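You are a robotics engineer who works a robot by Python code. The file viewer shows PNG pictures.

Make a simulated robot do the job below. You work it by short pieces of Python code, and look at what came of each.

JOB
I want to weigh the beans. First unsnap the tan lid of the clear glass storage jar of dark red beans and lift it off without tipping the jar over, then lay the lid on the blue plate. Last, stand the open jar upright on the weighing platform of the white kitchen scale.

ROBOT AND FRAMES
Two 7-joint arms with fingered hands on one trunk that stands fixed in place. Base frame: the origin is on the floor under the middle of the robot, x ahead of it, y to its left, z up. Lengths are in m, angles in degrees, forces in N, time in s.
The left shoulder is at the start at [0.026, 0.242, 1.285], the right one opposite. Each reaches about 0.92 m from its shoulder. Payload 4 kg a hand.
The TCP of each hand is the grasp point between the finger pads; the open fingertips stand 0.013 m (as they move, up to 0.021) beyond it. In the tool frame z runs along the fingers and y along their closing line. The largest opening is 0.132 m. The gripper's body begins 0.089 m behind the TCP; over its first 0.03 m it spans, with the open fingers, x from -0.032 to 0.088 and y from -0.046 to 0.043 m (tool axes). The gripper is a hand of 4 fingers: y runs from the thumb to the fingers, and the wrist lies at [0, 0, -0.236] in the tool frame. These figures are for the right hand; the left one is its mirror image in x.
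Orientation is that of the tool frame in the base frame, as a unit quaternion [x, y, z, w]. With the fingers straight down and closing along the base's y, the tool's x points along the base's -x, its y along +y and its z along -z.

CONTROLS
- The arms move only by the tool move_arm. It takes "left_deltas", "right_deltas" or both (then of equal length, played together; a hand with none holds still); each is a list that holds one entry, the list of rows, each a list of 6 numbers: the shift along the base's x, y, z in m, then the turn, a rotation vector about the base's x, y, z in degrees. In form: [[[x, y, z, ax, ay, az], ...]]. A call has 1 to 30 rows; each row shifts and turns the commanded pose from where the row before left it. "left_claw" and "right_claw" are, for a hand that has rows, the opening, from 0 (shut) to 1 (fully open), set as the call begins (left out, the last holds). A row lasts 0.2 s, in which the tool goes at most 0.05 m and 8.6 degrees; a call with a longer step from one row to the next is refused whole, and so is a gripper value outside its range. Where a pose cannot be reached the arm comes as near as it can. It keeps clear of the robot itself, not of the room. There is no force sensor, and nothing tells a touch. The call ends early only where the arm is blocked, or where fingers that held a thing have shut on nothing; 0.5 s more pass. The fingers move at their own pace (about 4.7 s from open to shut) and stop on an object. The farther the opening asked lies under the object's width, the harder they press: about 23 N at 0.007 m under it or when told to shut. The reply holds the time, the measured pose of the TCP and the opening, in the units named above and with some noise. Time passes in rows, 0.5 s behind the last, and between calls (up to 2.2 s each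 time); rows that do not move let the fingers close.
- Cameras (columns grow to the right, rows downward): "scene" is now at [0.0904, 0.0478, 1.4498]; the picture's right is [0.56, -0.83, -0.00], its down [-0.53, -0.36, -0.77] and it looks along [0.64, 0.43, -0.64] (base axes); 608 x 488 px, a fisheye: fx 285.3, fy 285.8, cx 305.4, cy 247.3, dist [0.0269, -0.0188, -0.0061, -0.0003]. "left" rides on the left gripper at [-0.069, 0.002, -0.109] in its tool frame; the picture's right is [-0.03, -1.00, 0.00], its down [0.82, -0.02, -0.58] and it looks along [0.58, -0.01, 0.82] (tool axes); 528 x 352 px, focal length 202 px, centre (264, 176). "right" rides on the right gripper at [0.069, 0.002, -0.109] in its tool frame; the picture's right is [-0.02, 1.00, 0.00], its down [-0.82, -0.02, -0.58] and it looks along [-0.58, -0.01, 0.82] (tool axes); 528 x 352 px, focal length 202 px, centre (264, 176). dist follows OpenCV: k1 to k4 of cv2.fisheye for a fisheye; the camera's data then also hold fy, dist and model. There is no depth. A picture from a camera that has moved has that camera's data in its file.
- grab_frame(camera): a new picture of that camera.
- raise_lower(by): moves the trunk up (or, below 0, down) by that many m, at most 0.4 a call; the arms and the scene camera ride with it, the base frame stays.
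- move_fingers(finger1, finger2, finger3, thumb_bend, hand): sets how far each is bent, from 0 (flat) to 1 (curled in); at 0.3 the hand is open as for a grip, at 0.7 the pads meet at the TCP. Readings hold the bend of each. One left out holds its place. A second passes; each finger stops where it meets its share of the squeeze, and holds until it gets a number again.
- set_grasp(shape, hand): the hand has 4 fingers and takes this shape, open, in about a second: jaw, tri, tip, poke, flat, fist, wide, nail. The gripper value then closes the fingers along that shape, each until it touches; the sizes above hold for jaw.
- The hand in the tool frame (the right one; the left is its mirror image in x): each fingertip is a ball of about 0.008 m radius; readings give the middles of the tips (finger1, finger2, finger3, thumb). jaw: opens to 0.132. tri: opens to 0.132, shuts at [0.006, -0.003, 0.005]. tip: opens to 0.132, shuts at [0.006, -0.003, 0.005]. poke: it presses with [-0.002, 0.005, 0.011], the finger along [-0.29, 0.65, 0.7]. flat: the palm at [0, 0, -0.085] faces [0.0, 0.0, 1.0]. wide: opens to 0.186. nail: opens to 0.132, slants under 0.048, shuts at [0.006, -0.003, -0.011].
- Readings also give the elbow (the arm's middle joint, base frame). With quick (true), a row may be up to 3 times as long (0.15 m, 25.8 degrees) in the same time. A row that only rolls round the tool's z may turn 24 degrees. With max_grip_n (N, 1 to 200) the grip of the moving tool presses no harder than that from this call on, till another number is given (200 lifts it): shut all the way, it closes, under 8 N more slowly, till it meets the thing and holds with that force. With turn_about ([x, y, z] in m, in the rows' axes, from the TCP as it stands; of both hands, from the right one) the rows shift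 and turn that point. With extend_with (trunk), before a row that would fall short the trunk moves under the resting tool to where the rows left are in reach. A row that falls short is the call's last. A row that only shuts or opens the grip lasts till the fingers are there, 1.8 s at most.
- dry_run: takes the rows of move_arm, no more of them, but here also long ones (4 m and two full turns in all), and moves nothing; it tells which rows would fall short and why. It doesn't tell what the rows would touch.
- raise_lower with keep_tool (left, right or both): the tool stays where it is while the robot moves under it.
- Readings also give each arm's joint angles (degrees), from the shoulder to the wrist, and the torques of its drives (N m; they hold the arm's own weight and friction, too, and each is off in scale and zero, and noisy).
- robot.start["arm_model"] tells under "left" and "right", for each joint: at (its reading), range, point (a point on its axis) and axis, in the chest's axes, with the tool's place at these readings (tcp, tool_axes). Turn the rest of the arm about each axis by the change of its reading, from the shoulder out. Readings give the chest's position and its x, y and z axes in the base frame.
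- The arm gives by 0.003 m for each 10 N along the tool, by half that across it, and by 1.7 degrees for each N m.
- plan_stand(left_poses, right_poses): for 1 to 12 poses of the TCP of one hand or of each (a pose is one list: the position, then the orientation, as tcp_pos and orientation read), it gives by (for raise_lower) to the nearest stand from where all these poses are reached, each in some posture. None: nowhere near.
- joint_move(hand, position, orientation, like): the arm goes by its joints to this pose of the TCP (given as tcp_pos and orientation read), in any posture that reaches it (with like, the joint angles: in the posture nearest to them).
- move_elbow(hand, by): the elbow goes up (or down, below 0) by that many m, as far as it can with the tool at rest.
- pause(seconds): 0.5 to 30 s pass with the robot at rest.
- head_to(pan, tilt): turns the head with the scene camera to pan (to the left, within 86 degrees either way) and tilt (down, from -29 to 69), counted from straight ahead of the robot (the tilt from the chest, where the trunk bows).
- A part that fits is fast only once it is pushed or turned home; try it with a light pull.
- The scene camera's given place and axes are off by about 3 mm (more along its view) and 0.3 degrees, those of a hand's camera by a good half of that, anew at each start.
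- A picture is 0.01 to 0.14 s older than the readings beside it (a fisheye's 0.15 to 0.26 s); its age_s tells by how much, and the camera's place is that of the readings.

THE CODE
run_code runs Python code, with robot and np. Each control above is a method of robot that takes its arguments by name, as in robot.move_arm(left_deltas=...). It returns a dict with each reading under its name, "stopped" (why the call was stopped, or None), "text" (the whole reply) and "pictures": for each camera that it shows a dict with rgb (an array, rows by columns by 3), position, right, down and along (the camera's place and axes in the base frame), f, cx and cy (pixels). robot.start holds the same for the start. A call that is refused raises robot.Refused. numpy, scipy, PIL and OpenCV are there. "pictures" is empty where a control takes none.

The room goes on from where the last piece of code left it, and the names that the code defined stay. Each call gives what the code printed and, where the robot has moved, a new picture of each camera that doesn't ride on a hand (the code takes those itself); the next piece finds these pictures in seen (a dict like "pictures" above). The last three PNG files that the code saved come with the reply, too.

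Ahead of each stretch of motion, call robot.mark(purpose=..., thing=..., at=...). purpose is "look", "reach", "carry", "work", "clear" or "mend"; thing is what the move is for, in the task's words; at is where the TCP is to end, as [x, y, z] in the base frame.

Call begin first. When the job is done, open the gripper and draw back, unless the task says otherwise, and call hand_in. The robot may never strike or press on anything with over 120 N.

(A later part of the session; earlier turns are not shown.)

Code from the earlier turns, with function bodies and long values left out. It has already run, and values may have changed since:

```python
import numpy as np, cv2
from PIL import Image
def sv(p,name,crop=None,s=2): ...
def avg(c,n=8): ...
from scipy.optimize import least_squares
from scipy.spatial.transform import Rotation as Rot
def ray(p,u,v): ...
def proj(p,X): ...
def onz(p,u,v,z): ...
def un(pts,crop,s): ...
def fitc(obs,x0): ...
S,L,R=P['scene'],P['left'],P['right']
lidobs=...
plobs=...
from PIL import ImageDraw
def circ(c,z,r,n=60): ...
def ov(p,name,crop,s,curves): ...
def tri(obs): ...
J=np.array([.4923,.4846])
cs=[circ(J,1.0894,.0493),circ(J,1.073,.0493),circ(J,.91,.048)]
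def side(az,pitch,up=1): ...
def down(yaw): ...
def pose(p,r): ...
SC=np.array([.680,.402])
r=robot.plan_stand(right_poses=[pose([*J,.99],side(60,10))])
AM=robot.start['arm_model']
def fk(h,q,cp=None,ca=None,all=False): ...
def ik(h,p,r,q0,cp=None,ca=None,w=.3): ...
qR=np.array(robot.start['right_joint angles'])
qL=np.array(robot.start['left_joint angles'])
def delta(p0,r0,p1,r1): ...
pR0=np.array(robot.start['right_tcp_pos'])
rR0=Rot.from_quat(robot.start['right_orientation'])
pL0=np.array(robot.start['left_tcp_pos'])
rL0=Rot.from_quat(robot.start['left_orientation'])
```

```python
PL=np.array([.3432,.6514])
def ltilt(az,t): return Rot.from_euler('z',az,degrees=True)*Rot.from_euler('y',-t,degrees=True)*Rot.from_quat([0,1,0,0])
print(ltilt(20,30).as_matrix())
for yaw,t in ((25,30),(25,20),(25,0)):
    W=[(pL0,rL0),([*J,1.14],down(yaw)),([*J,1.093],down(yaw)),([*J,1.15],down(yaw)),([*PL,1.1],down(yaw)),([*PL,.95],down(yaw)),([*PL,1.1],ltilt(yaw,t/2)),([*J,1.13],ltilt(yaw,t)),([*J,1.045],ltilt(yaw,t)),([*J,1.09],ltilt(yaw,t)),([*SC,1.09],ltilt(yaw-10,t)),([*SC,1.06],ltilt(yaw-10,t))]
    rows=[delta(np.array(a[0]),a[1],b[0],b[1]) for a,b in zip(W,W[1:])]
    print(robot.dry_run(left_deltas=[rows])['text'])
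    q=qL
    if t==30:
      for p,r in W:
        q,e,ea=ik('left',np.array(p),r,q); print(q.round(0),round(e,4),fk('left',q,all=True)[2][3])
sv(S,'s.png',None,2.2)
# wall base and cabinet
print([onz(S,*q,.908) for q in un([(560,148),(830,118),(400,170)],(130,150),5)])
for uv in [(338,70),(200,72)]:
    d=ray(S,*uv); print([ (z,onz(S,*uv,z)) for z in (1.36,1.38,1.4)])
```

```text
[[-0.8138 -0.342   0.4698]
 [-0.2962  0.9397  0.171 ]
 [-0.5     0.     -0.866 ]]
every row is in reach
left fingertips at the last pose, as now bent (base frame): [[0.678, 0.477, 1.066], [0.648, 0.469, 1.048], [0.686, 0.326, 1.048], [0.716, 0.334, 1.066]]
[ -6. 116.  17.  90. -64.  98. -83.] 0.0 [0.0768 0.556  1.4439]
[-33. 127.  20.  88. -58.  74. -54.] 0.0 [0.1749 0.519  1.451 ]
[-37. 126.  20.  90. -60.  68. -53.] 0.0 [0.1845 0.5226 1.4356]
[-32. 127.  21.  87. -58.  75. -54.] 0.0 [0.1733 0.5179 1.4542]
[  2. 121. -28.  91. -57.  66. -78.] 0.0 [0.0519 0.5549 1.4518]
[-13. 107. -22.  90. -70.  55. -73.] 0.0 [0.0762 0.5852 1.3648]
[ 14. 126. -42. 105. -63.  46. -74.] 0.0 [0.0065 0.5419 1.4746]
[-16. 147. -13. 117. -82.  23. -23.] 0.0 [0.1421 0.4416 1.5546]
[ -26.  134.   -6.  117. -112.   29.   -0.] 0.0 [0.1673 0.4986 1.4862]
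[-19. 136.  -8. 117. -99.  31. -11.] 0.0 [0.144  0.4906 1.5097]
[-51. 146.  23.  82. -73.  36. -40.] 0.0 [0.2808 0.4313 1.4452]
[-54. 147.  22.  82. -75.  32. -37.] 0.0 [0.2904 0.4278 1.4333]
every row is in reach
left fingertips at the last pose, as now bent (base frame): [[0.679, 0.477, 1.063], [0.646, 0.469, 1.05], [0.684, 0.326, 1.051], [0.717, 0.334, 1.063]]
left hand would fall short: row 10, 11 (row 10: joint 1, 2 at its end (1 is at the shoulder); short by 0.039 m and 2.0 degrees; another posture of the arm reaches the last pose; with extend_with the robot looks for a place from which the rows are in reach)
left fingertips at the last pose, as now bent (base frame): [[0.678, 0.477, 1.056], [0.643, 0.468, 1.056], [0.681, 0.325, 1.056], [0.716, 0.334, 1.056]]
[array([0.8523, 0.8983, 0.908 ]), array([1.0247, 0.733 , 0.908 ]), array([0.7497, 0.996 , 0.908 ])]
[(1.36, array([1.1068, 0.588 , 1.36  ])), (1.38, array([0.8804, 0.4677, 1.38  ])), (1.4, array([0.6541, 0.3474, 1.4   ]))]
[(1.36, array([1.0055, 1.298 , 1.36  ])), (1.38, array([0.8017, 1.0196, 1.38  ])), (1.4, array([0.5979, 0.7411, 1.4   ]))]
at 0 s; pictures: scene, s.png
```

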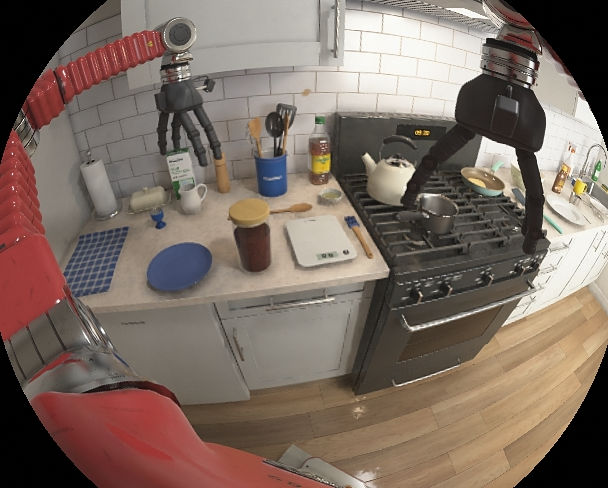

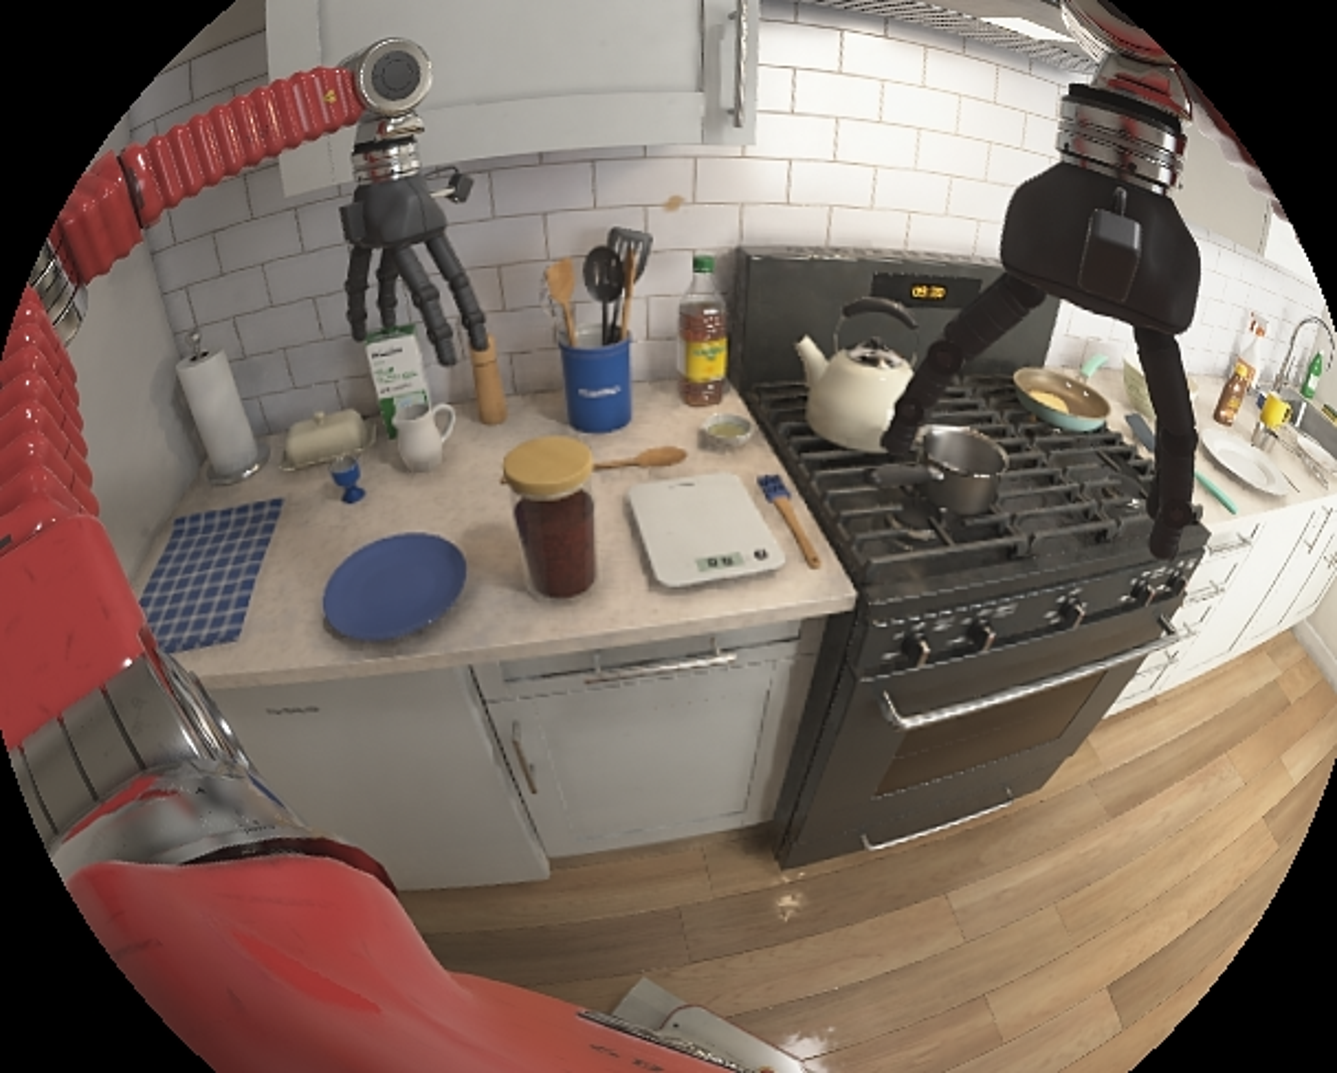

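```python
from scipy.interpolate import PchipInterpolator
from scipy.spatial.transform import Slerp
CMD={'left':[pL0.copy(),rL0],'right':[pR0.copy(),rR0]}
def path(h,W,step=.035,n=None):
    ps=[CMD[h][0]]+[np.array(w[0],float) for w in W]; rs=[CMD[h][1]]+[w[1] for w in W]
    seg=[max(np.linalg.norm(b-a),np.degrees((rb*ra.inv()).magnitude())/7*.035,1e-5) for a,b,ra,rb in zip(ps,ps[1:],rs,rs[1:])]
    s=np.r_[0,np.cumsum(seg)]; f=PchipInterpolator(s,np.array(ps)); sl=Slerp(s,Rot.concatenate(rs))
    n=n or max(2,int(np.ceil(s[-1]*1.3/step))); t=np.linspace(0,1,n+1); u=np.clip((.5*t+.5*(3*t**2-2*t**3))*s[-1],0,s[-1])
    return [delta(f(a),sl(a),f(b),sl(b)) for a,b in zip(u,u[1:])]
def show(r,h='left'):
    print('t',r['time_s'],'stopped',r['stopped'])
    for k in ('tcp_pos','orientation','finger_gap','bend','fingertips','joint angles','joint torques','elbow'): print(' ',k,r[h+'_'+k])
    print('  tips base',np.array(r[h+'_tcp_pos'])+Rot.from_quat(r[h+'_orientation']).apply(r[h+'_fingertips']),'chest',r['chest position'])
def go(h,W,step=.035,n=None,claw=None,**kw):
    rows=path(h,W,step,n); a={h+'_deltas':[rows]}
    if claw is not None: a[h+'_claw']=claw
    r=robot.move_arm(**a,**kw); CMD[h]=[np.array(W[-1][0],float),W[-1][1]]; show(r,h); return r
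robot.mark(purpose='reach',thing='tan lid of the glass jar',at=[.4923,.4846,1.094])
r=go('left',[([*J,1.135],down(25))],claw=.92)
L2=avg('left',4); S2=avg('scene',4)
cs=[circ(J,1.0894,.0493),circ(J,1.075,.0493)]
ov(L2,'l.png',(100,0,428,300),4,cs); ov(S2,'s.png',(200,150,310,285),8,cs)
```

```text
t 2.7 stopped None
  tcp_pos [0.4917, 0.481, 1.1376]
  orientation [-0.215, 0.977, -0.002, 0.001]
  finger_gap 0.1204
  bend [0.33, 0.33, 0.33, 0.34]
  fingertips [[-0.018, 0.0689, 0.0045], [0.0182, 0.0694, 0.0043], [0.0182, -0.0691, 0.0045], [-0.0181, -0.0698, 0.0057]]
  joint angles [-32.6, 126.9, 20.4, 88.3, -57.9, 73.6, -54.0]
  joint torques [13.89, 11.32, 6.56, -4.58, -0.02, 0.12, 0.17]
  elbow [0.1707, 0.5169, 1.4503]
  tips base [[0.4791 0.5511 1.1328]
 [0.4461 0.5363 1.133 ]
 [0.5042 0.4106 1.1334]
 [0.5374 0.4252 1.1322]] chest [0.0077, 0.0008, 1.2829]
at 3 s; pictures: scene, l.png, s.png
```

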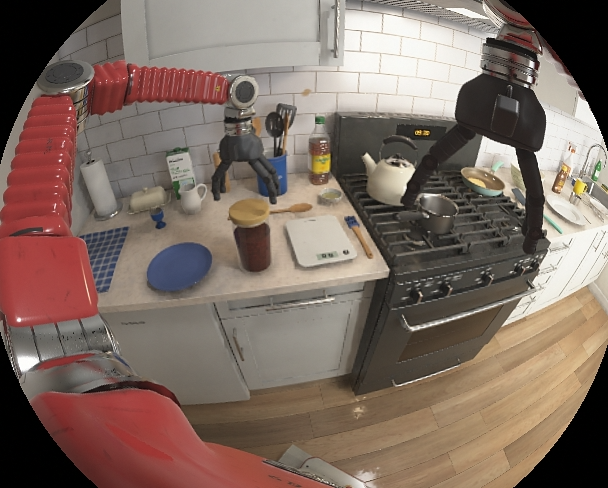

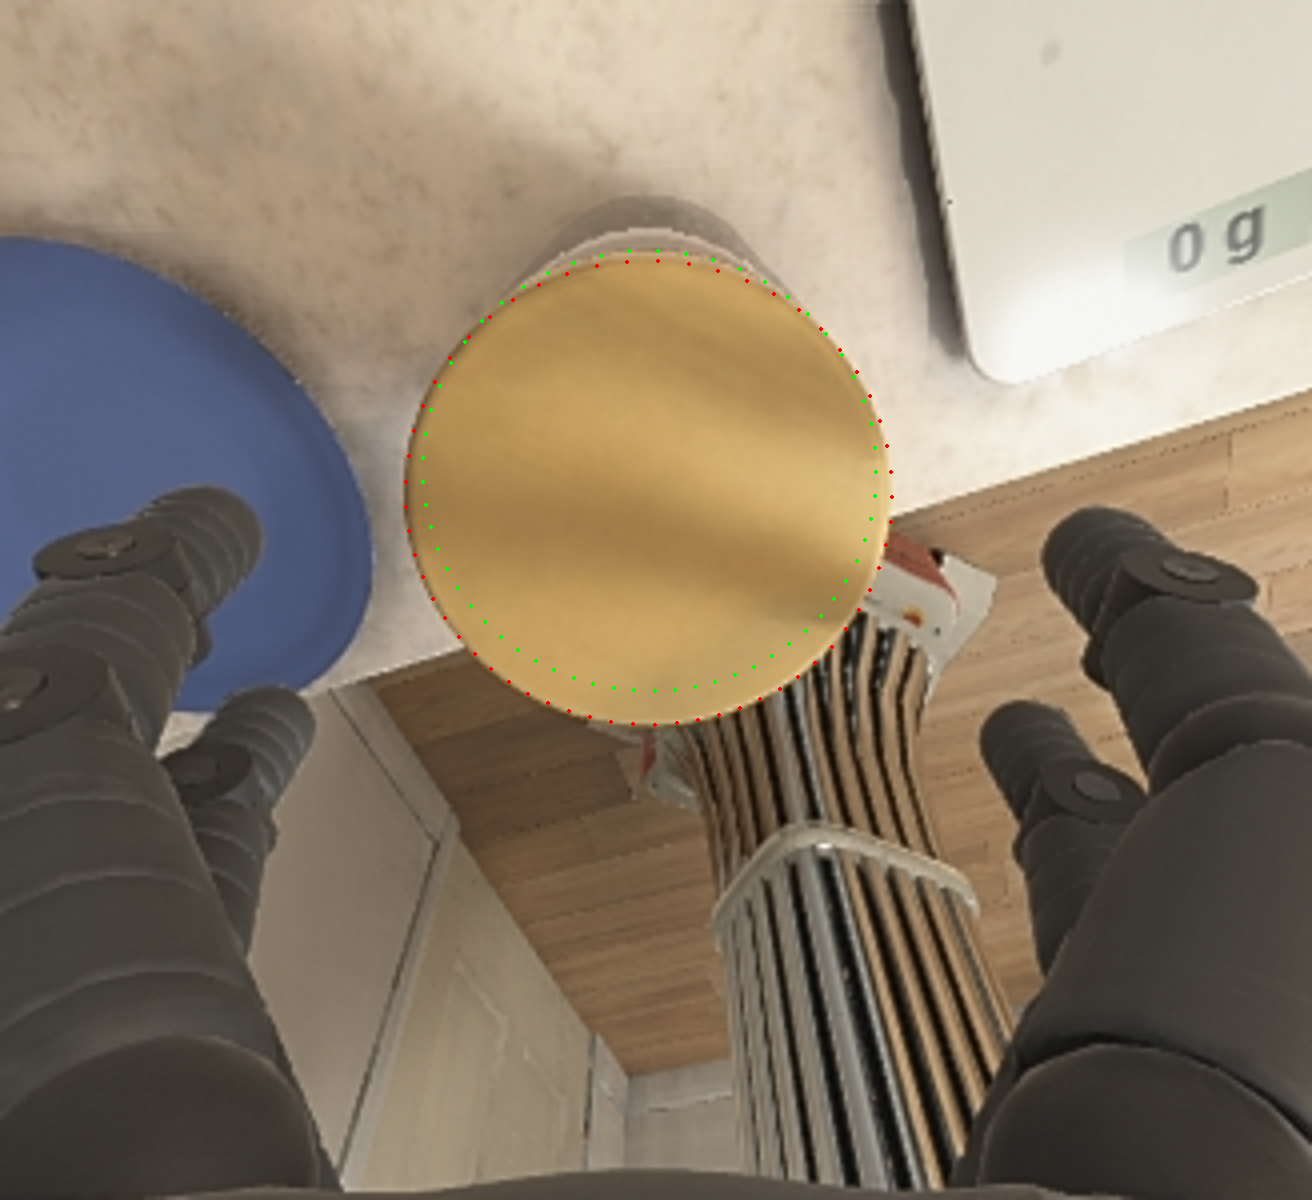

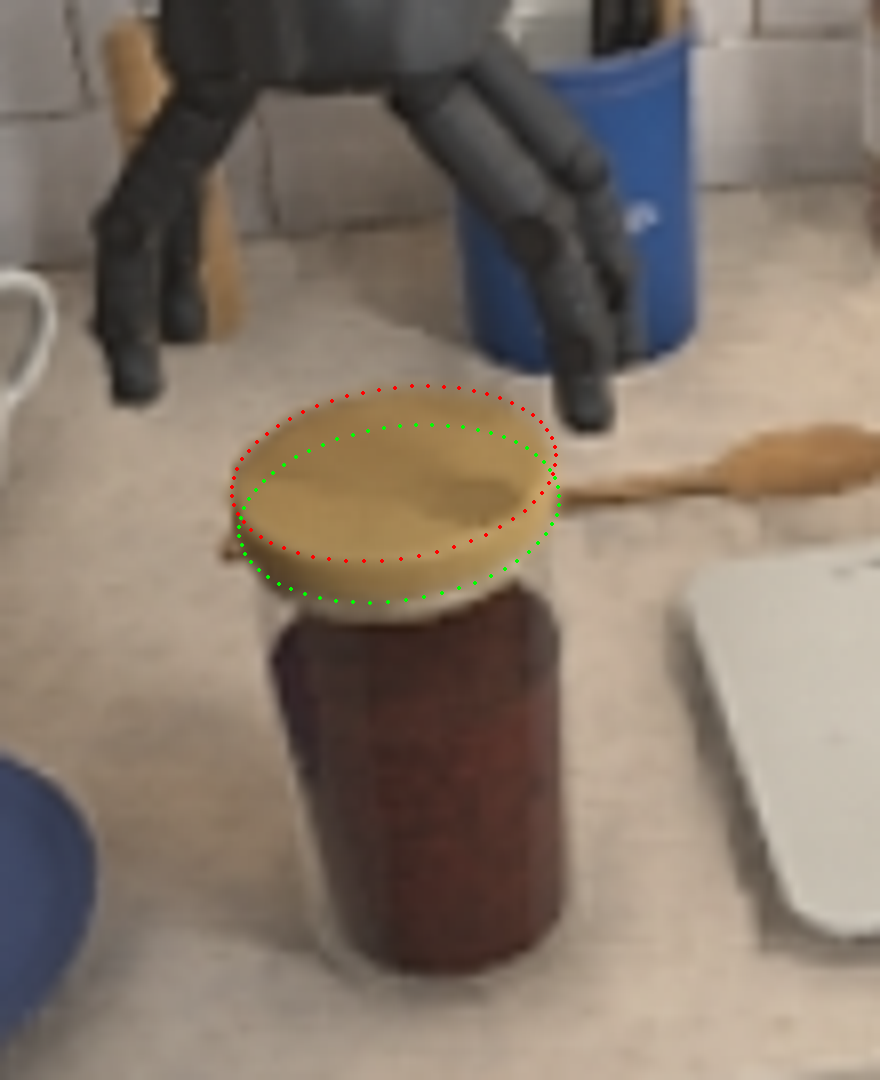

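```python
from scipy.ndimage import map_coordinates
def tcp_from_cam(p):
    Rc0=np.c_[L['right'],L['down'],L['along']]; Rc=np.c_[p['right'],p['down'],p['along']]; D=Rc@Rc0.T
    return p['position']+D@(pL0-L['position']),(Rot.from_matrix(D)*rL0)
x,rr=tcp_from_cam(L2); print(x,np.degrees((rr*down(25).inv()).as_rotvec()), L2['position'], r['pictures'].keys())
print({k:v for k,v in robot.grab_frame(camera='left').items() if k!='pictures'})
def edges(p,c,z,r,w=.004,n=48):
    im=p['rgb'].astype(float); sat=(im[...,0]-im[...,2])/(im.sum(2)+1); out=[]
    for t in np.linspace(0,2*np.pi,n,endpoint=False):
        rs=np.linspace(r-w,r+w,41); uv=proj(p,np.c_[c[0]+rs*np.cos(t),c[1]+rs*np.sin(t),np.full(41,z)])
        if uv.min()<1: continue
        v=map_coordinates(sat,[uv[:,1],uv[:,0]],order=1)
        if v[0]-v[-1]<.08: continue
        i=np.argmax(v<(v[0]+v[-1])/2); out.append(tuple(uv[i]))
    return out
e1=edges(L,J,1.089,.0493); e2=edges(L2,J,1.089,.0493)
print(len(e1),len(e2)); print(fitc([(L,e1),(L2,e2)],[*J,1.089,.049])[0]); print(fitc([(L,e1),(L2,e2),lidobs[0],lidobs[2]],[*J,1.089,.049])[0])
print(tri([(S,un([(548,497)],(270,200),9)[0]),(R,un([(727,346)],(290,120),9)[0]),(L2,un([(1246,228)],(100,0),4)[0])]))
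print(tri([(S,un([(308,381)],(270,200),9)[0]),(L2,un([(1050,52)],(100,0),4)[0])]))
print('edge',[(z,onz(L2,*q,z)[:2].sum()) for z in (.9,.91) for q in un([(335,688),(900,519),(1305,390)],(100,0),4)])
```

```text
[0.491  0.4837 1.1363] [-0.1608 -0.0522 -0.0673] [0.5528 0.5136 1.2456] dict_keys([])
{'stopped': None, 'text': 'taken', 'taken': ''}
22 35
[0.4925 0.4852 1.0906 0.0495]
[0.4922 0.485  1.0894 0.0496]
(array([0.6194, 0.3205, 0.9273]), [array([0.54  , 0.3257]), array([ 0.7776, -0.1913]), array([ 0.3166, -0.4134])])
(array([0.6241, 0.4142, 0.9292]), [array([ 0.2127, -0.1162]), array([-0.7113,  0.3624])])
edge [(0.9, np.float64(0.8281036055158333)), (0.9, np.float64(0.8256828629782949)), (0.9, np.float64(0.8291348001854391)), (0.91, np.float64(0.8349987558191945)), (0.91, np.float64(0.8326480579152655)), (0.91, np.float64(0.8360001126800733))]
at 3 s; pictures: none, as the robot has not moved
```

```python
J=np.array([.4924,.4851])
robot.mark(purpose='reach',thing='tan lid of the glass jar',at=[.4924,.4851,1.087])
r=go('left',[([.493,.4857,1.086],down(25))],n=4,claw=.84)
L3=avg('left',3); S3=avg('scene',4); print(tcp_from_cam(L3)[0])
cs=[circ(J,1.09,.0495),circ(J,1.075,.0495)]
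ov(L3,'l.png',(100,0,428,300),3,cs); sv(S3,'s.png',(200,150,310,285),8)
```

```text
t 4.0 stopped None
  tcp_pos [0.49, 0.4846, 1.0883]
  orientation [-0.215, 0.977, -0.002, 0.0]
  finger_gap 0.106
  bend [0.37, 0.37, 0.37, 0.38]
  fingertips [[-0.0179, 0.0621, 0.0045], [0.0184, 0.0623, 0.0054], [0.0181, -0.0614, 0.0051], [-0.0181, -0.0627, 0.0047]]
  joint angles [-36.9, 125.7, 19.1, 90.1, -60.1, 67.7, -53.2]
  joint torques [14.3, 10.84, 6.56, -4.29, -0.09, 0.0, 0.22]
  elbow [0.183, 0.5251, 1.4373]
  tips base [[0.4802 0.5485 1.0835]
 [0.4472 0.5334 1.0827]
 [0.4994 0.4213 1.0835]
 [0.5328 0.4353 1.0838]] chest [0.0077, 0.0009, 1.2829]
[0.4886 0.4866 1.0874]
at 4 s; pictures: scene, l.png, s.png
```

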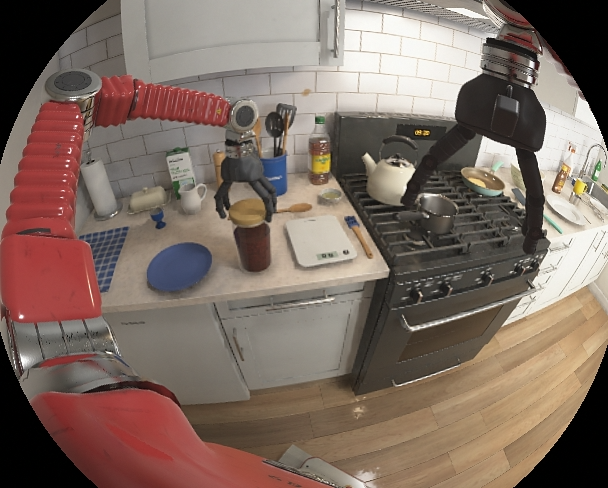

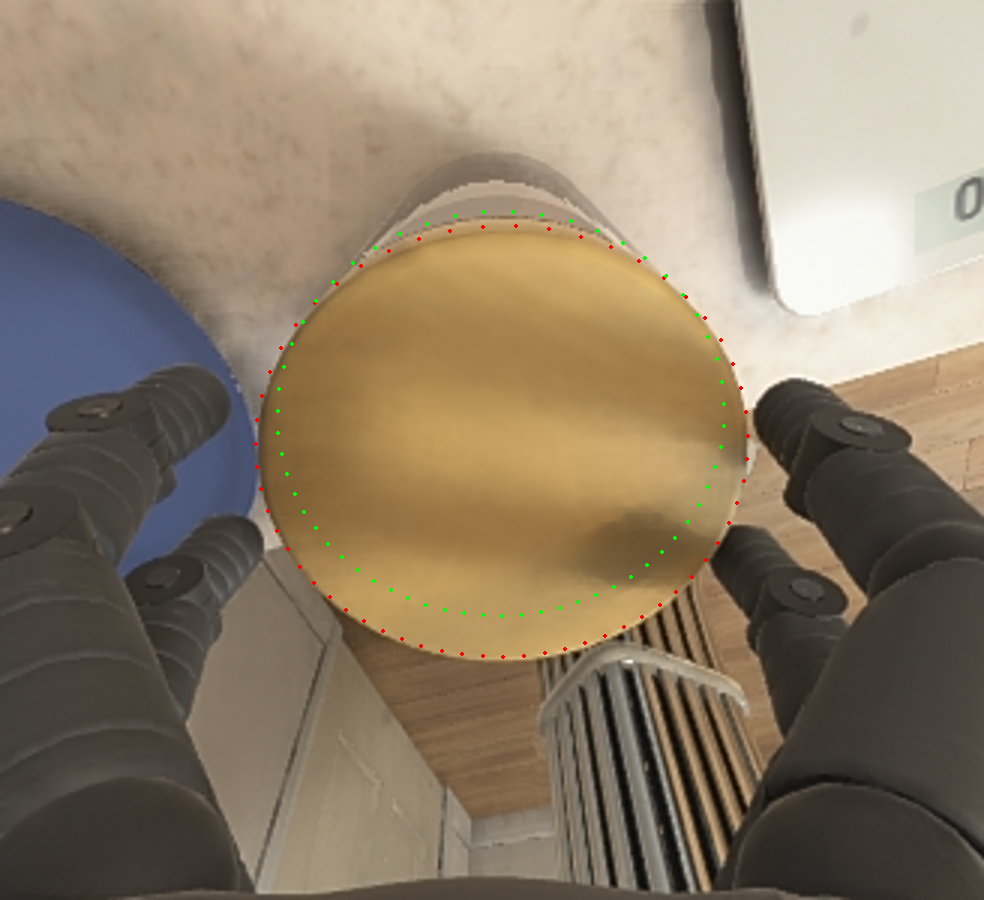

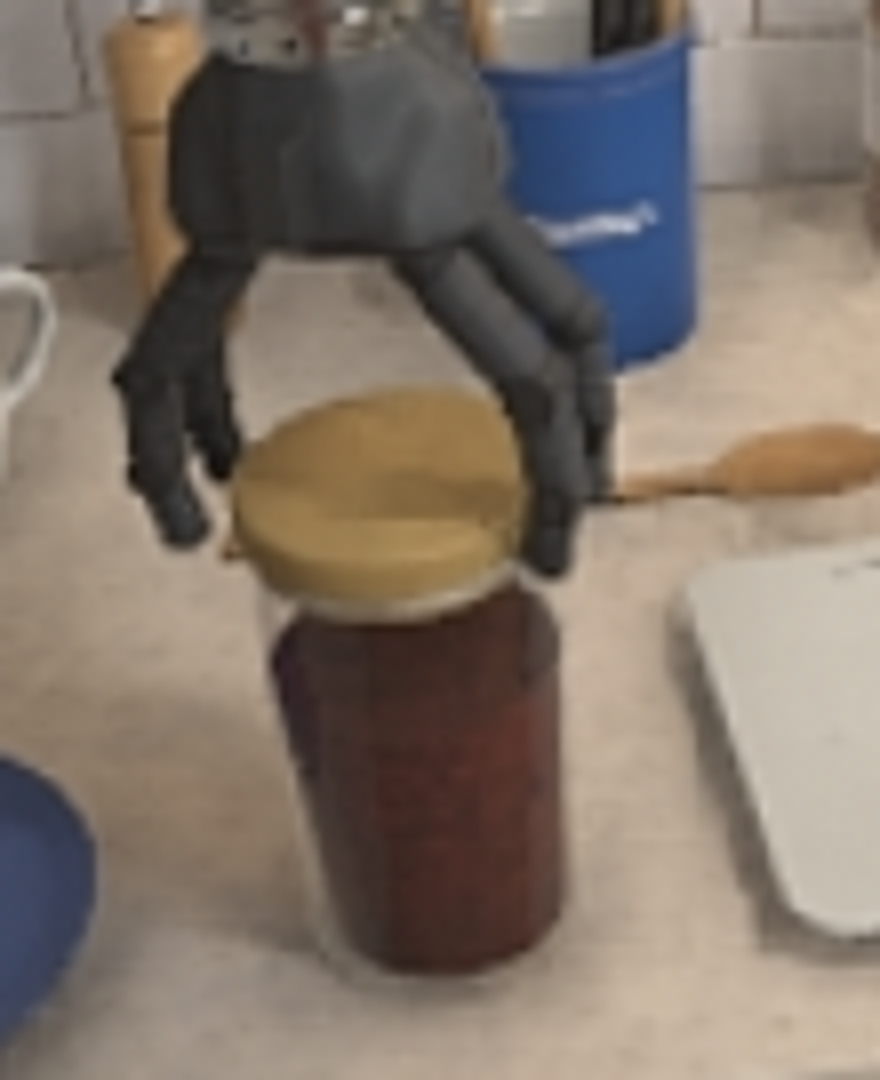

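```python
d=np.array([.0033,-.0013,-.0005])
r=robot.move_arm(left_deltas=[[[*map(float,d),0,0,0]]+[[0]*6]*5],left_claw=0); CMD['left'][0]=CMD['left'][0]+d; show(r)
L4=avg('left',3); S4=avg('scene',6); print(tcp_from_cam(L4)[0])
ov(L4,'l.png',(100,0,428,300),3,cs); sv(S4,'s.png',(200,150,310,285),8)
```

```text
t 5.7 stopped None
  tcp_pos [0.4942, 0.4838, 1.0871]
  orientation [-0.217, 0.976, -0.002, -0.001]
  finger_gap 0.0846
  bend [0.44, 0.44, 0.44, 0.44]
  fingertips [[-0.0175, 0.0495, 0.0052], [0.0179, 0.05, 0.0048], [0.0178, -0.0513, 0.0048], [-0.0193, -0.0508, 0.0049]]
  joint angles [-37.8, 126.3, 19.6, 89.3, -59.7, 67.5, -53.4]
  joint torques [14.74, 11.31, 7.17, -4.33, 0.07, -0.21, 0.14]
  elbow [0.1858, 0.5193, 1.4374]
  tips base [[0.4891 0.536  1.0817]
 [0.4568 0.5215 1.0822]
 [0.4998 0.4298 1.0825]
 [0.5332 0.4459 1.0823]] chest [0.0077, 0.0009, 1.2829]
[0.4934 0.486  1.0868]
at 6 s; pictures: scene, l.png, s.png
```

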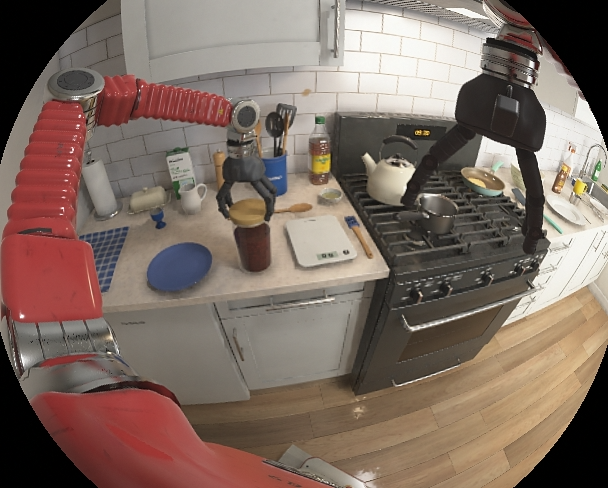

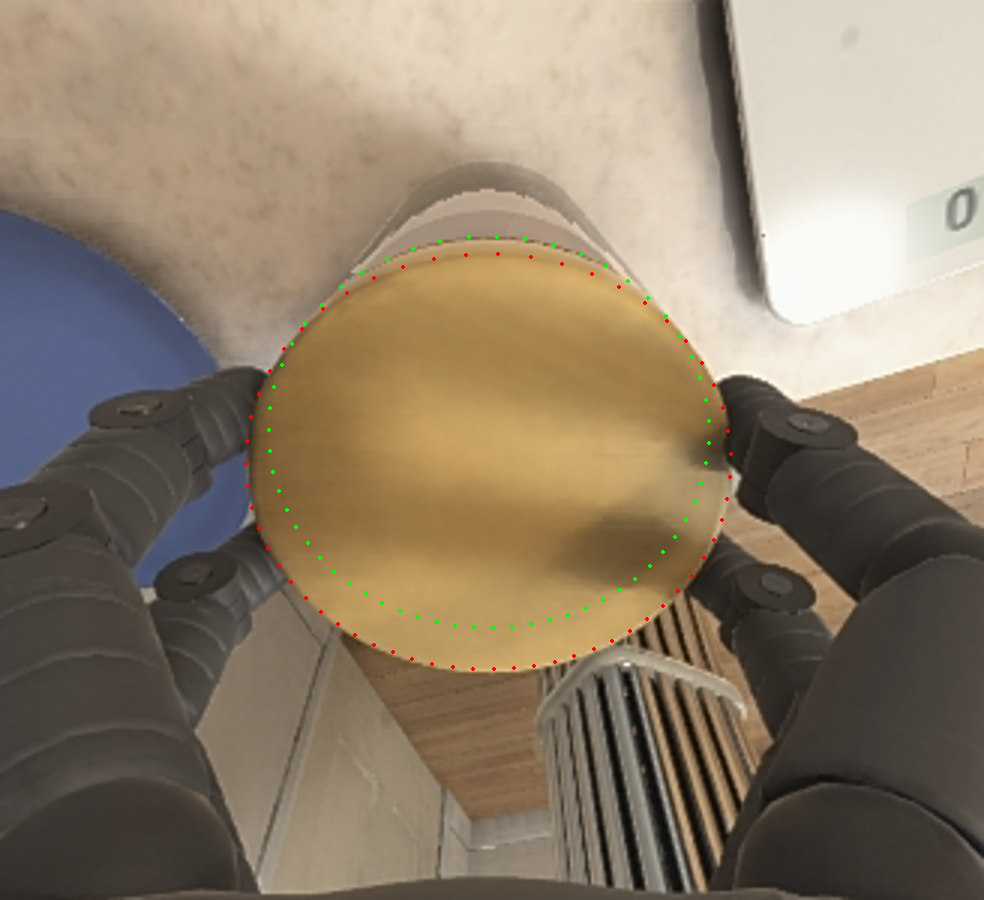

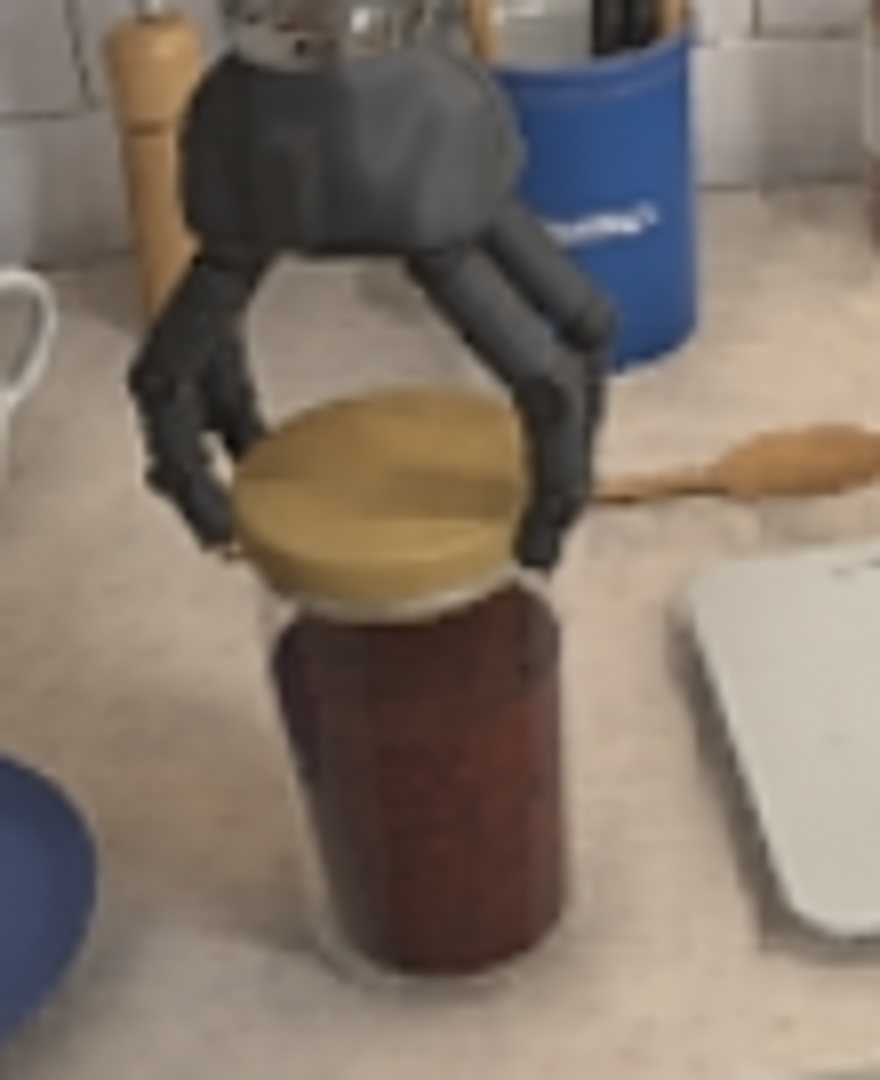

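```python
robot.mark(purpose='work',thing='tan lid of the glass jar',at=[.4924,.4851,1.100])
r=go('left',[(CMD['left'][0]+[-.002,0,.013],down(25))],n=5)
L5=avg('left',3); S5=avg('scene',6); print(tcp_from_cam(L5)[0])
ov(L5,'l.png',(100,0,428,300),3,cs)
def pair(a,b,name,crop,s):
    x0,y0,x1,y1=crop; sv(np.hstack([a['rgb'][y0:y1,x0:x1],b['rgb'][y0:y1,x0:x1]]),name,None,s)
pair(S4,S5,'s.png',(210,170,290,285),8)
```

```text
t 6.9 stopped None
  tcp_pos [0.4942, 0.4838, 1.1008]
  orientation [-0.216, 0.976, -0.003, 0.001]
  finger_gap 0.0835
  bend [0.44, 0.44, 0.44, 0.45]
  fingertips [[-0.0175, 0.0495, 0.0052], [0.0179, 0.05, 0.0048], [0.0178, -0.0513, 0.0048], [-0.0193, -0.0508, 0.0049]]
  joint angles [-36.3, 126.4, 19.7, 89.1, -59.2, 69.1, -53.6]
  joint torques [14.24, 11.97, 6.61, -4.39, 0.03, 0.1, 0.22]
  elbow [0.1826, 0.5217, 1.4401]
  tips base [[0.4892 0.536  1.0953]
 [0.4569 0.5216 1.0957]
 [0.4997 0.4298 1.0963]
 [0.5331 0.4459 1.0962]] chest [0.0078, 0.001, 1.2829]
[0.4935 0.4841 1.0996]
at 7 s; pictures: scene, l.png, s.png
```

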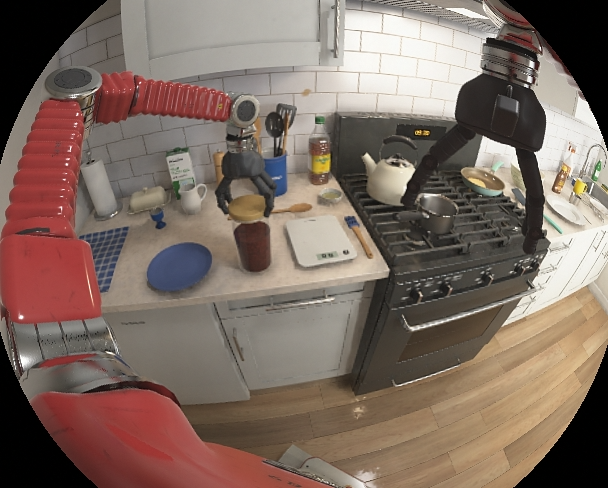

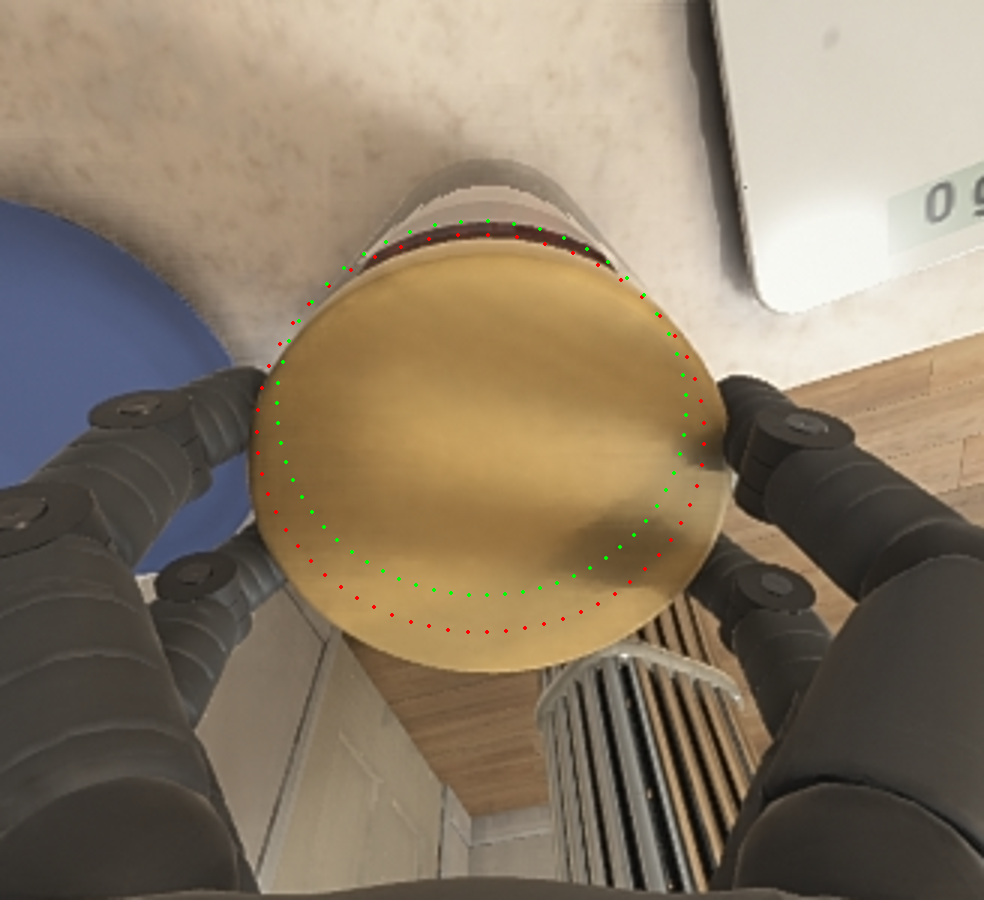

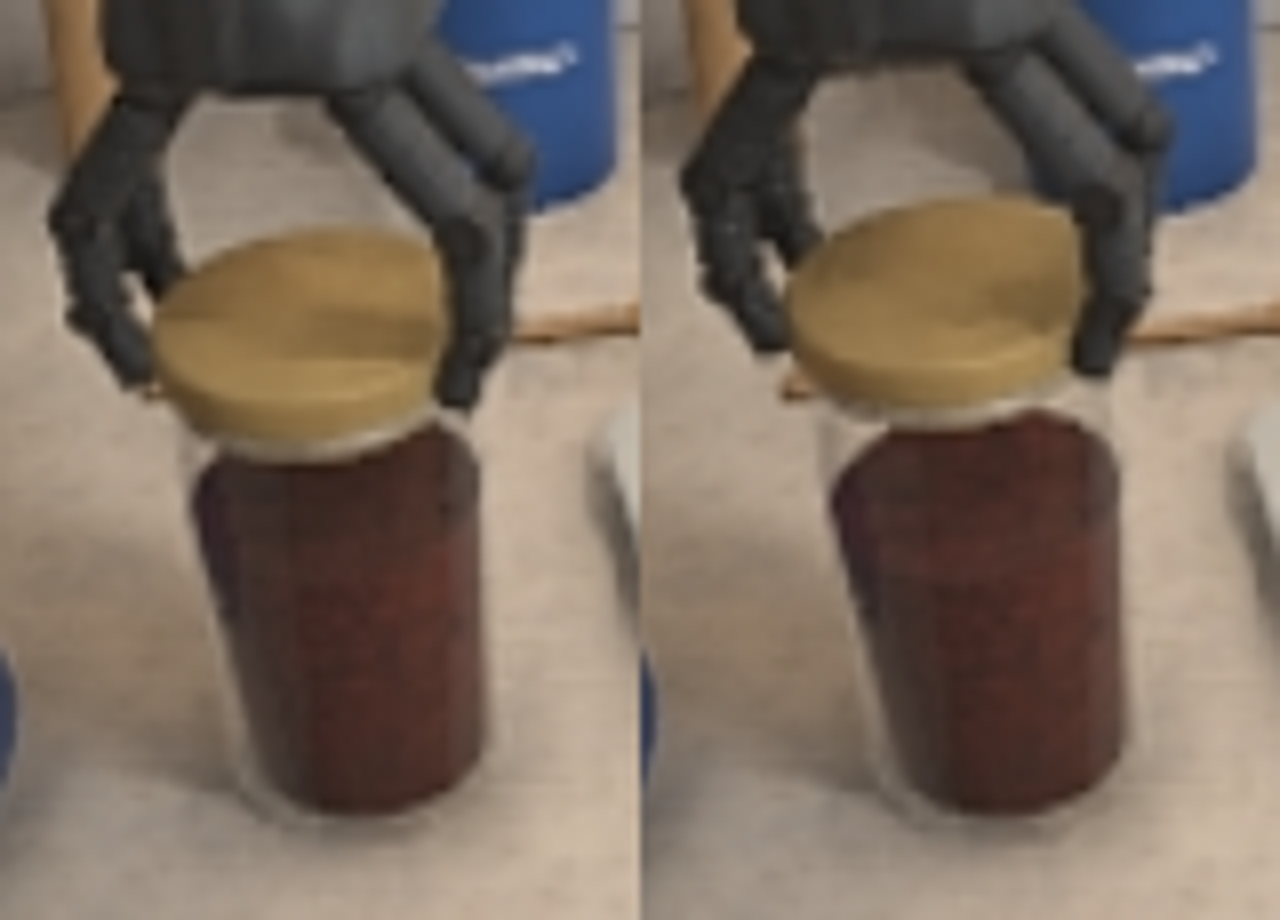

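```python
for rp in (.042,.044):
  for p,pts in [(S,un([(370,430),(450,420),(300,418)],(210,185),10)),(R,un([(603,600),(650,505),(745,412),(860,348)],(408,70),8))]:
    print(rp,[round(least_squares(lambda z:np.linalg.norm(onz(p,u,v,z[0])[:2]-J)-rp,[1.07]).x[0],4) for u,v in pts])
def enh(p,name,crop,s,lo,hi):
    x0,y0,x1,y1=crop; g=cv2.GaussianBlur(p['rgb'][y0:y1,x0:x1].astype(float).mean(2),(0,0),.7)
    sv(np.clip((g-lo)/(hi-lo)*255,0,255).astype(np.uint8),name,None,s)
enh(L,'a.png',(160,40,270,150),7,85,115); enh(L2,'b.png',(40,50,200,190),6,85,120); enh(S,'c.png',(140,235,220,300),10,65,100)
```

```text
0.042 [np.float64(1.0618), np.float64(1.0619), np.float64(1.0621)]
0.042 [np.float64(1.0598), np.float64(1.0629), np.float64(1.0628), np.float64(1.0623)]
0.044 [np.float64(1.0632), np.float64(1.0633), np.float64(1.0639)]
0.044 [np.float64(1.0626), np.float64(1.0645), np.float64(1.0645), np.float64(1.0646)]
at 7 s; pictures: a.png, b.png, c.png
```

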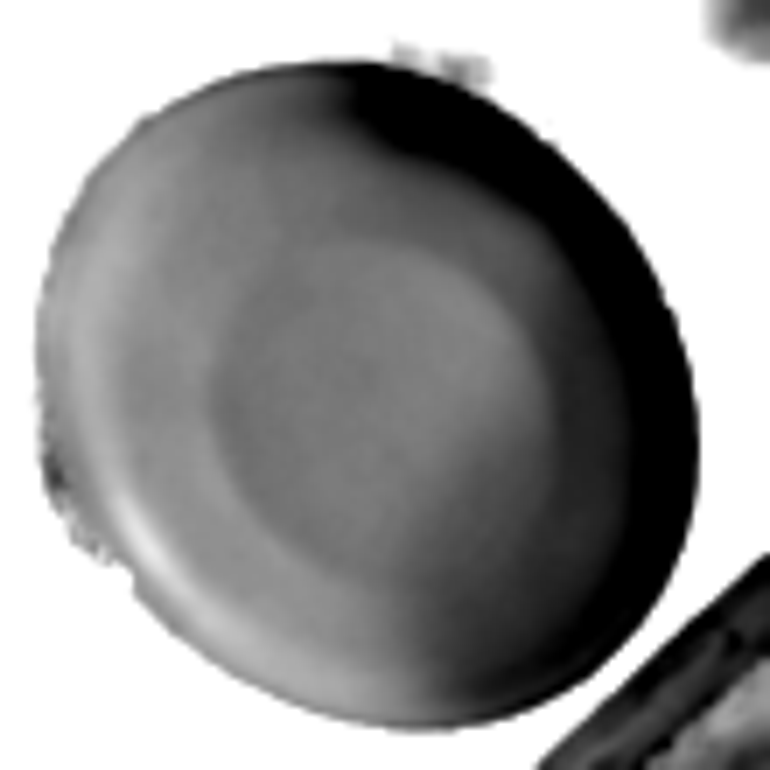

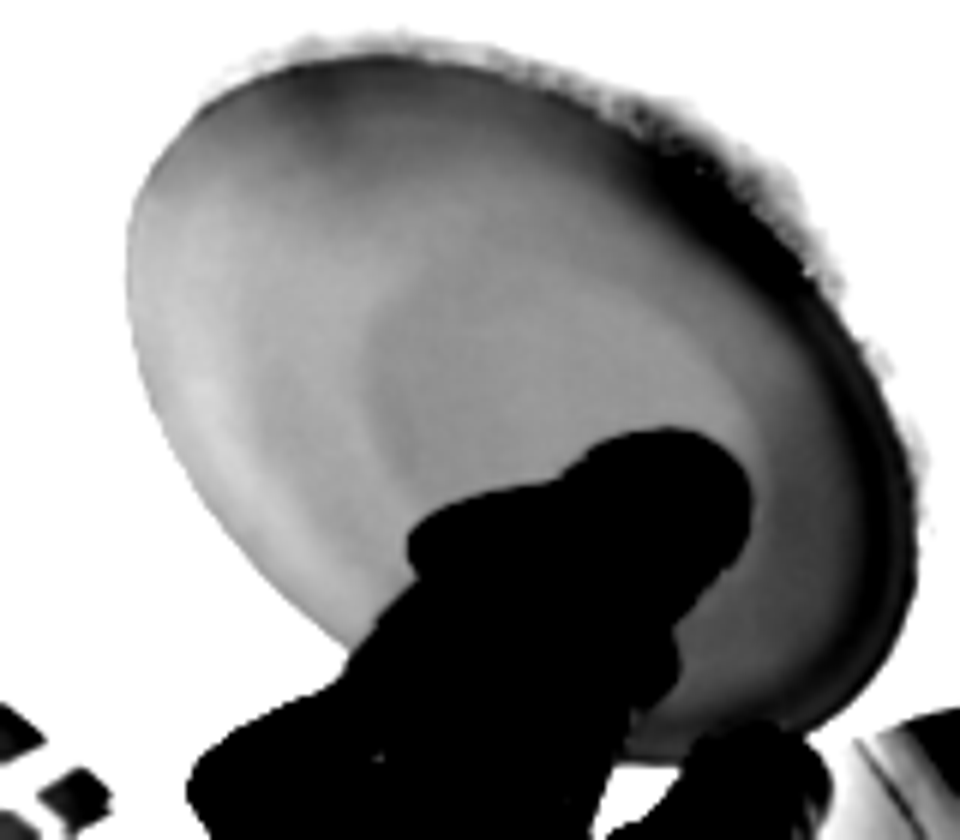

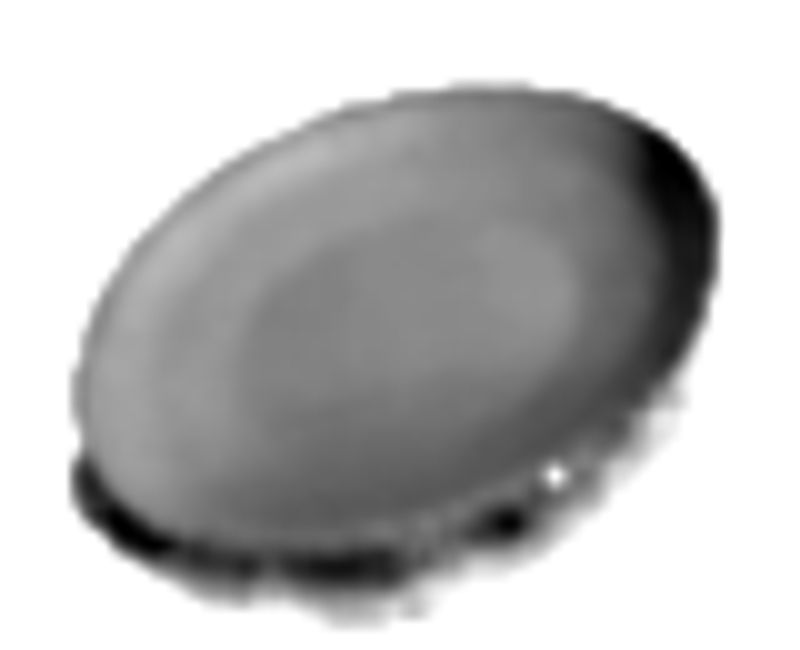

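```python
fl=[(L,un([(208,390),(240,290),(350,238),(450,262),(520,335),(556,440),(270,530),(370,585)],(160,40),7)),
(L2,un([(360,370),(385,300),(450,252),(620,275),(720,365),(770,480),(395,480)],(40,50),6)),
(S,un([(238,360),(275,280),(400,220),(520,225),(578,290)],(140,235),10))]
print(fitc(fl,[*PL,.915,.05]))
print(fitc(plobs+[(L2,un([(128,270),(200,112),(380,55),(560,92),(915,560),(800,735),(660,763),(230,540)],(40,50),6))],[*PL,.93,.1])[0])
robot.mark(purpose='carry',thing='tan lid to the blue plate',at=[.3432,.6514,.939])
c=CMD['left'][0]
r=go('left',[(c+[0,0,.025],down(25)),([.46,.522,1.138],down(25)),([.385,.605,1.11],down(25)),([.346,.648,1.02],down(25)),([*PL,.957],down(25))])
L6=avg('left',3); S6=avg('scene',6); R6=avg('right',6); print(tcp_from_cam(L6)[0])
ov(L6,'l.png',(0,0,528,352),2,[circ(PL,.9295,.0993)]); sv(S6,'s.png',(130,170,300,310),7)
ov(R6,'r.png',(408,70,528,190),8,[circ(J,1.075,.047,30),circ(J,.91,.047,30)])
```

```text
(array([0.3431, 0.6525, 0.9137, 0.0538]), array([ 0.0002,  0.0006, -0.    ,  0.0005, -0.0006,  0.0009, -0.0004,
       -0.0006,  0.0004, -0.001 , -0.0004,  0.0011, -0.0001,  0.0003,
        0.0016, -0.0021,  0.002 , -0.0008, -0.001 , -0.0005]))
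[0.3431 0.6513 0.9296 0.0991]
t 10.2 stopped None
  tcp_pos [0.3427, 0.6499, 0.9605]
  orientation [-0.216, 0.976, -0.003, 0.0]
  finger_gap 0.0835
  bend [0.44, 0.44, 0.44, 0.45]
  fingertips [[-0.0175, 0.0495, 0.0052], [0.0179, 0.05, 0.0048], [0.0178, -0.0513, 0.0048], [-0.0193, -0.0508, 0.0049]]
  joint angles [11.8, 98.9, -34.5, 90.5, -80.4, 66.1, -70.1]
  joint torques [6.89, 20.22, 7.57, -2.27, -0.08, -0.02, 0.24]
  elbow [0.043, 0.5941, 1.3276]
  tips base [[0.3377 0.7021 0.955 ]
 [0.3054 0.6876 0.9554]
 [0.3482 0.5959 0.956 ]
 [0.3816 0.612  0.9559]] chest [0.0076, 0.0009, 1.2825]
[0.3413 0.6522 0.9576]
at 10 s; pictures: scene, l.png, s.png, r.png
```

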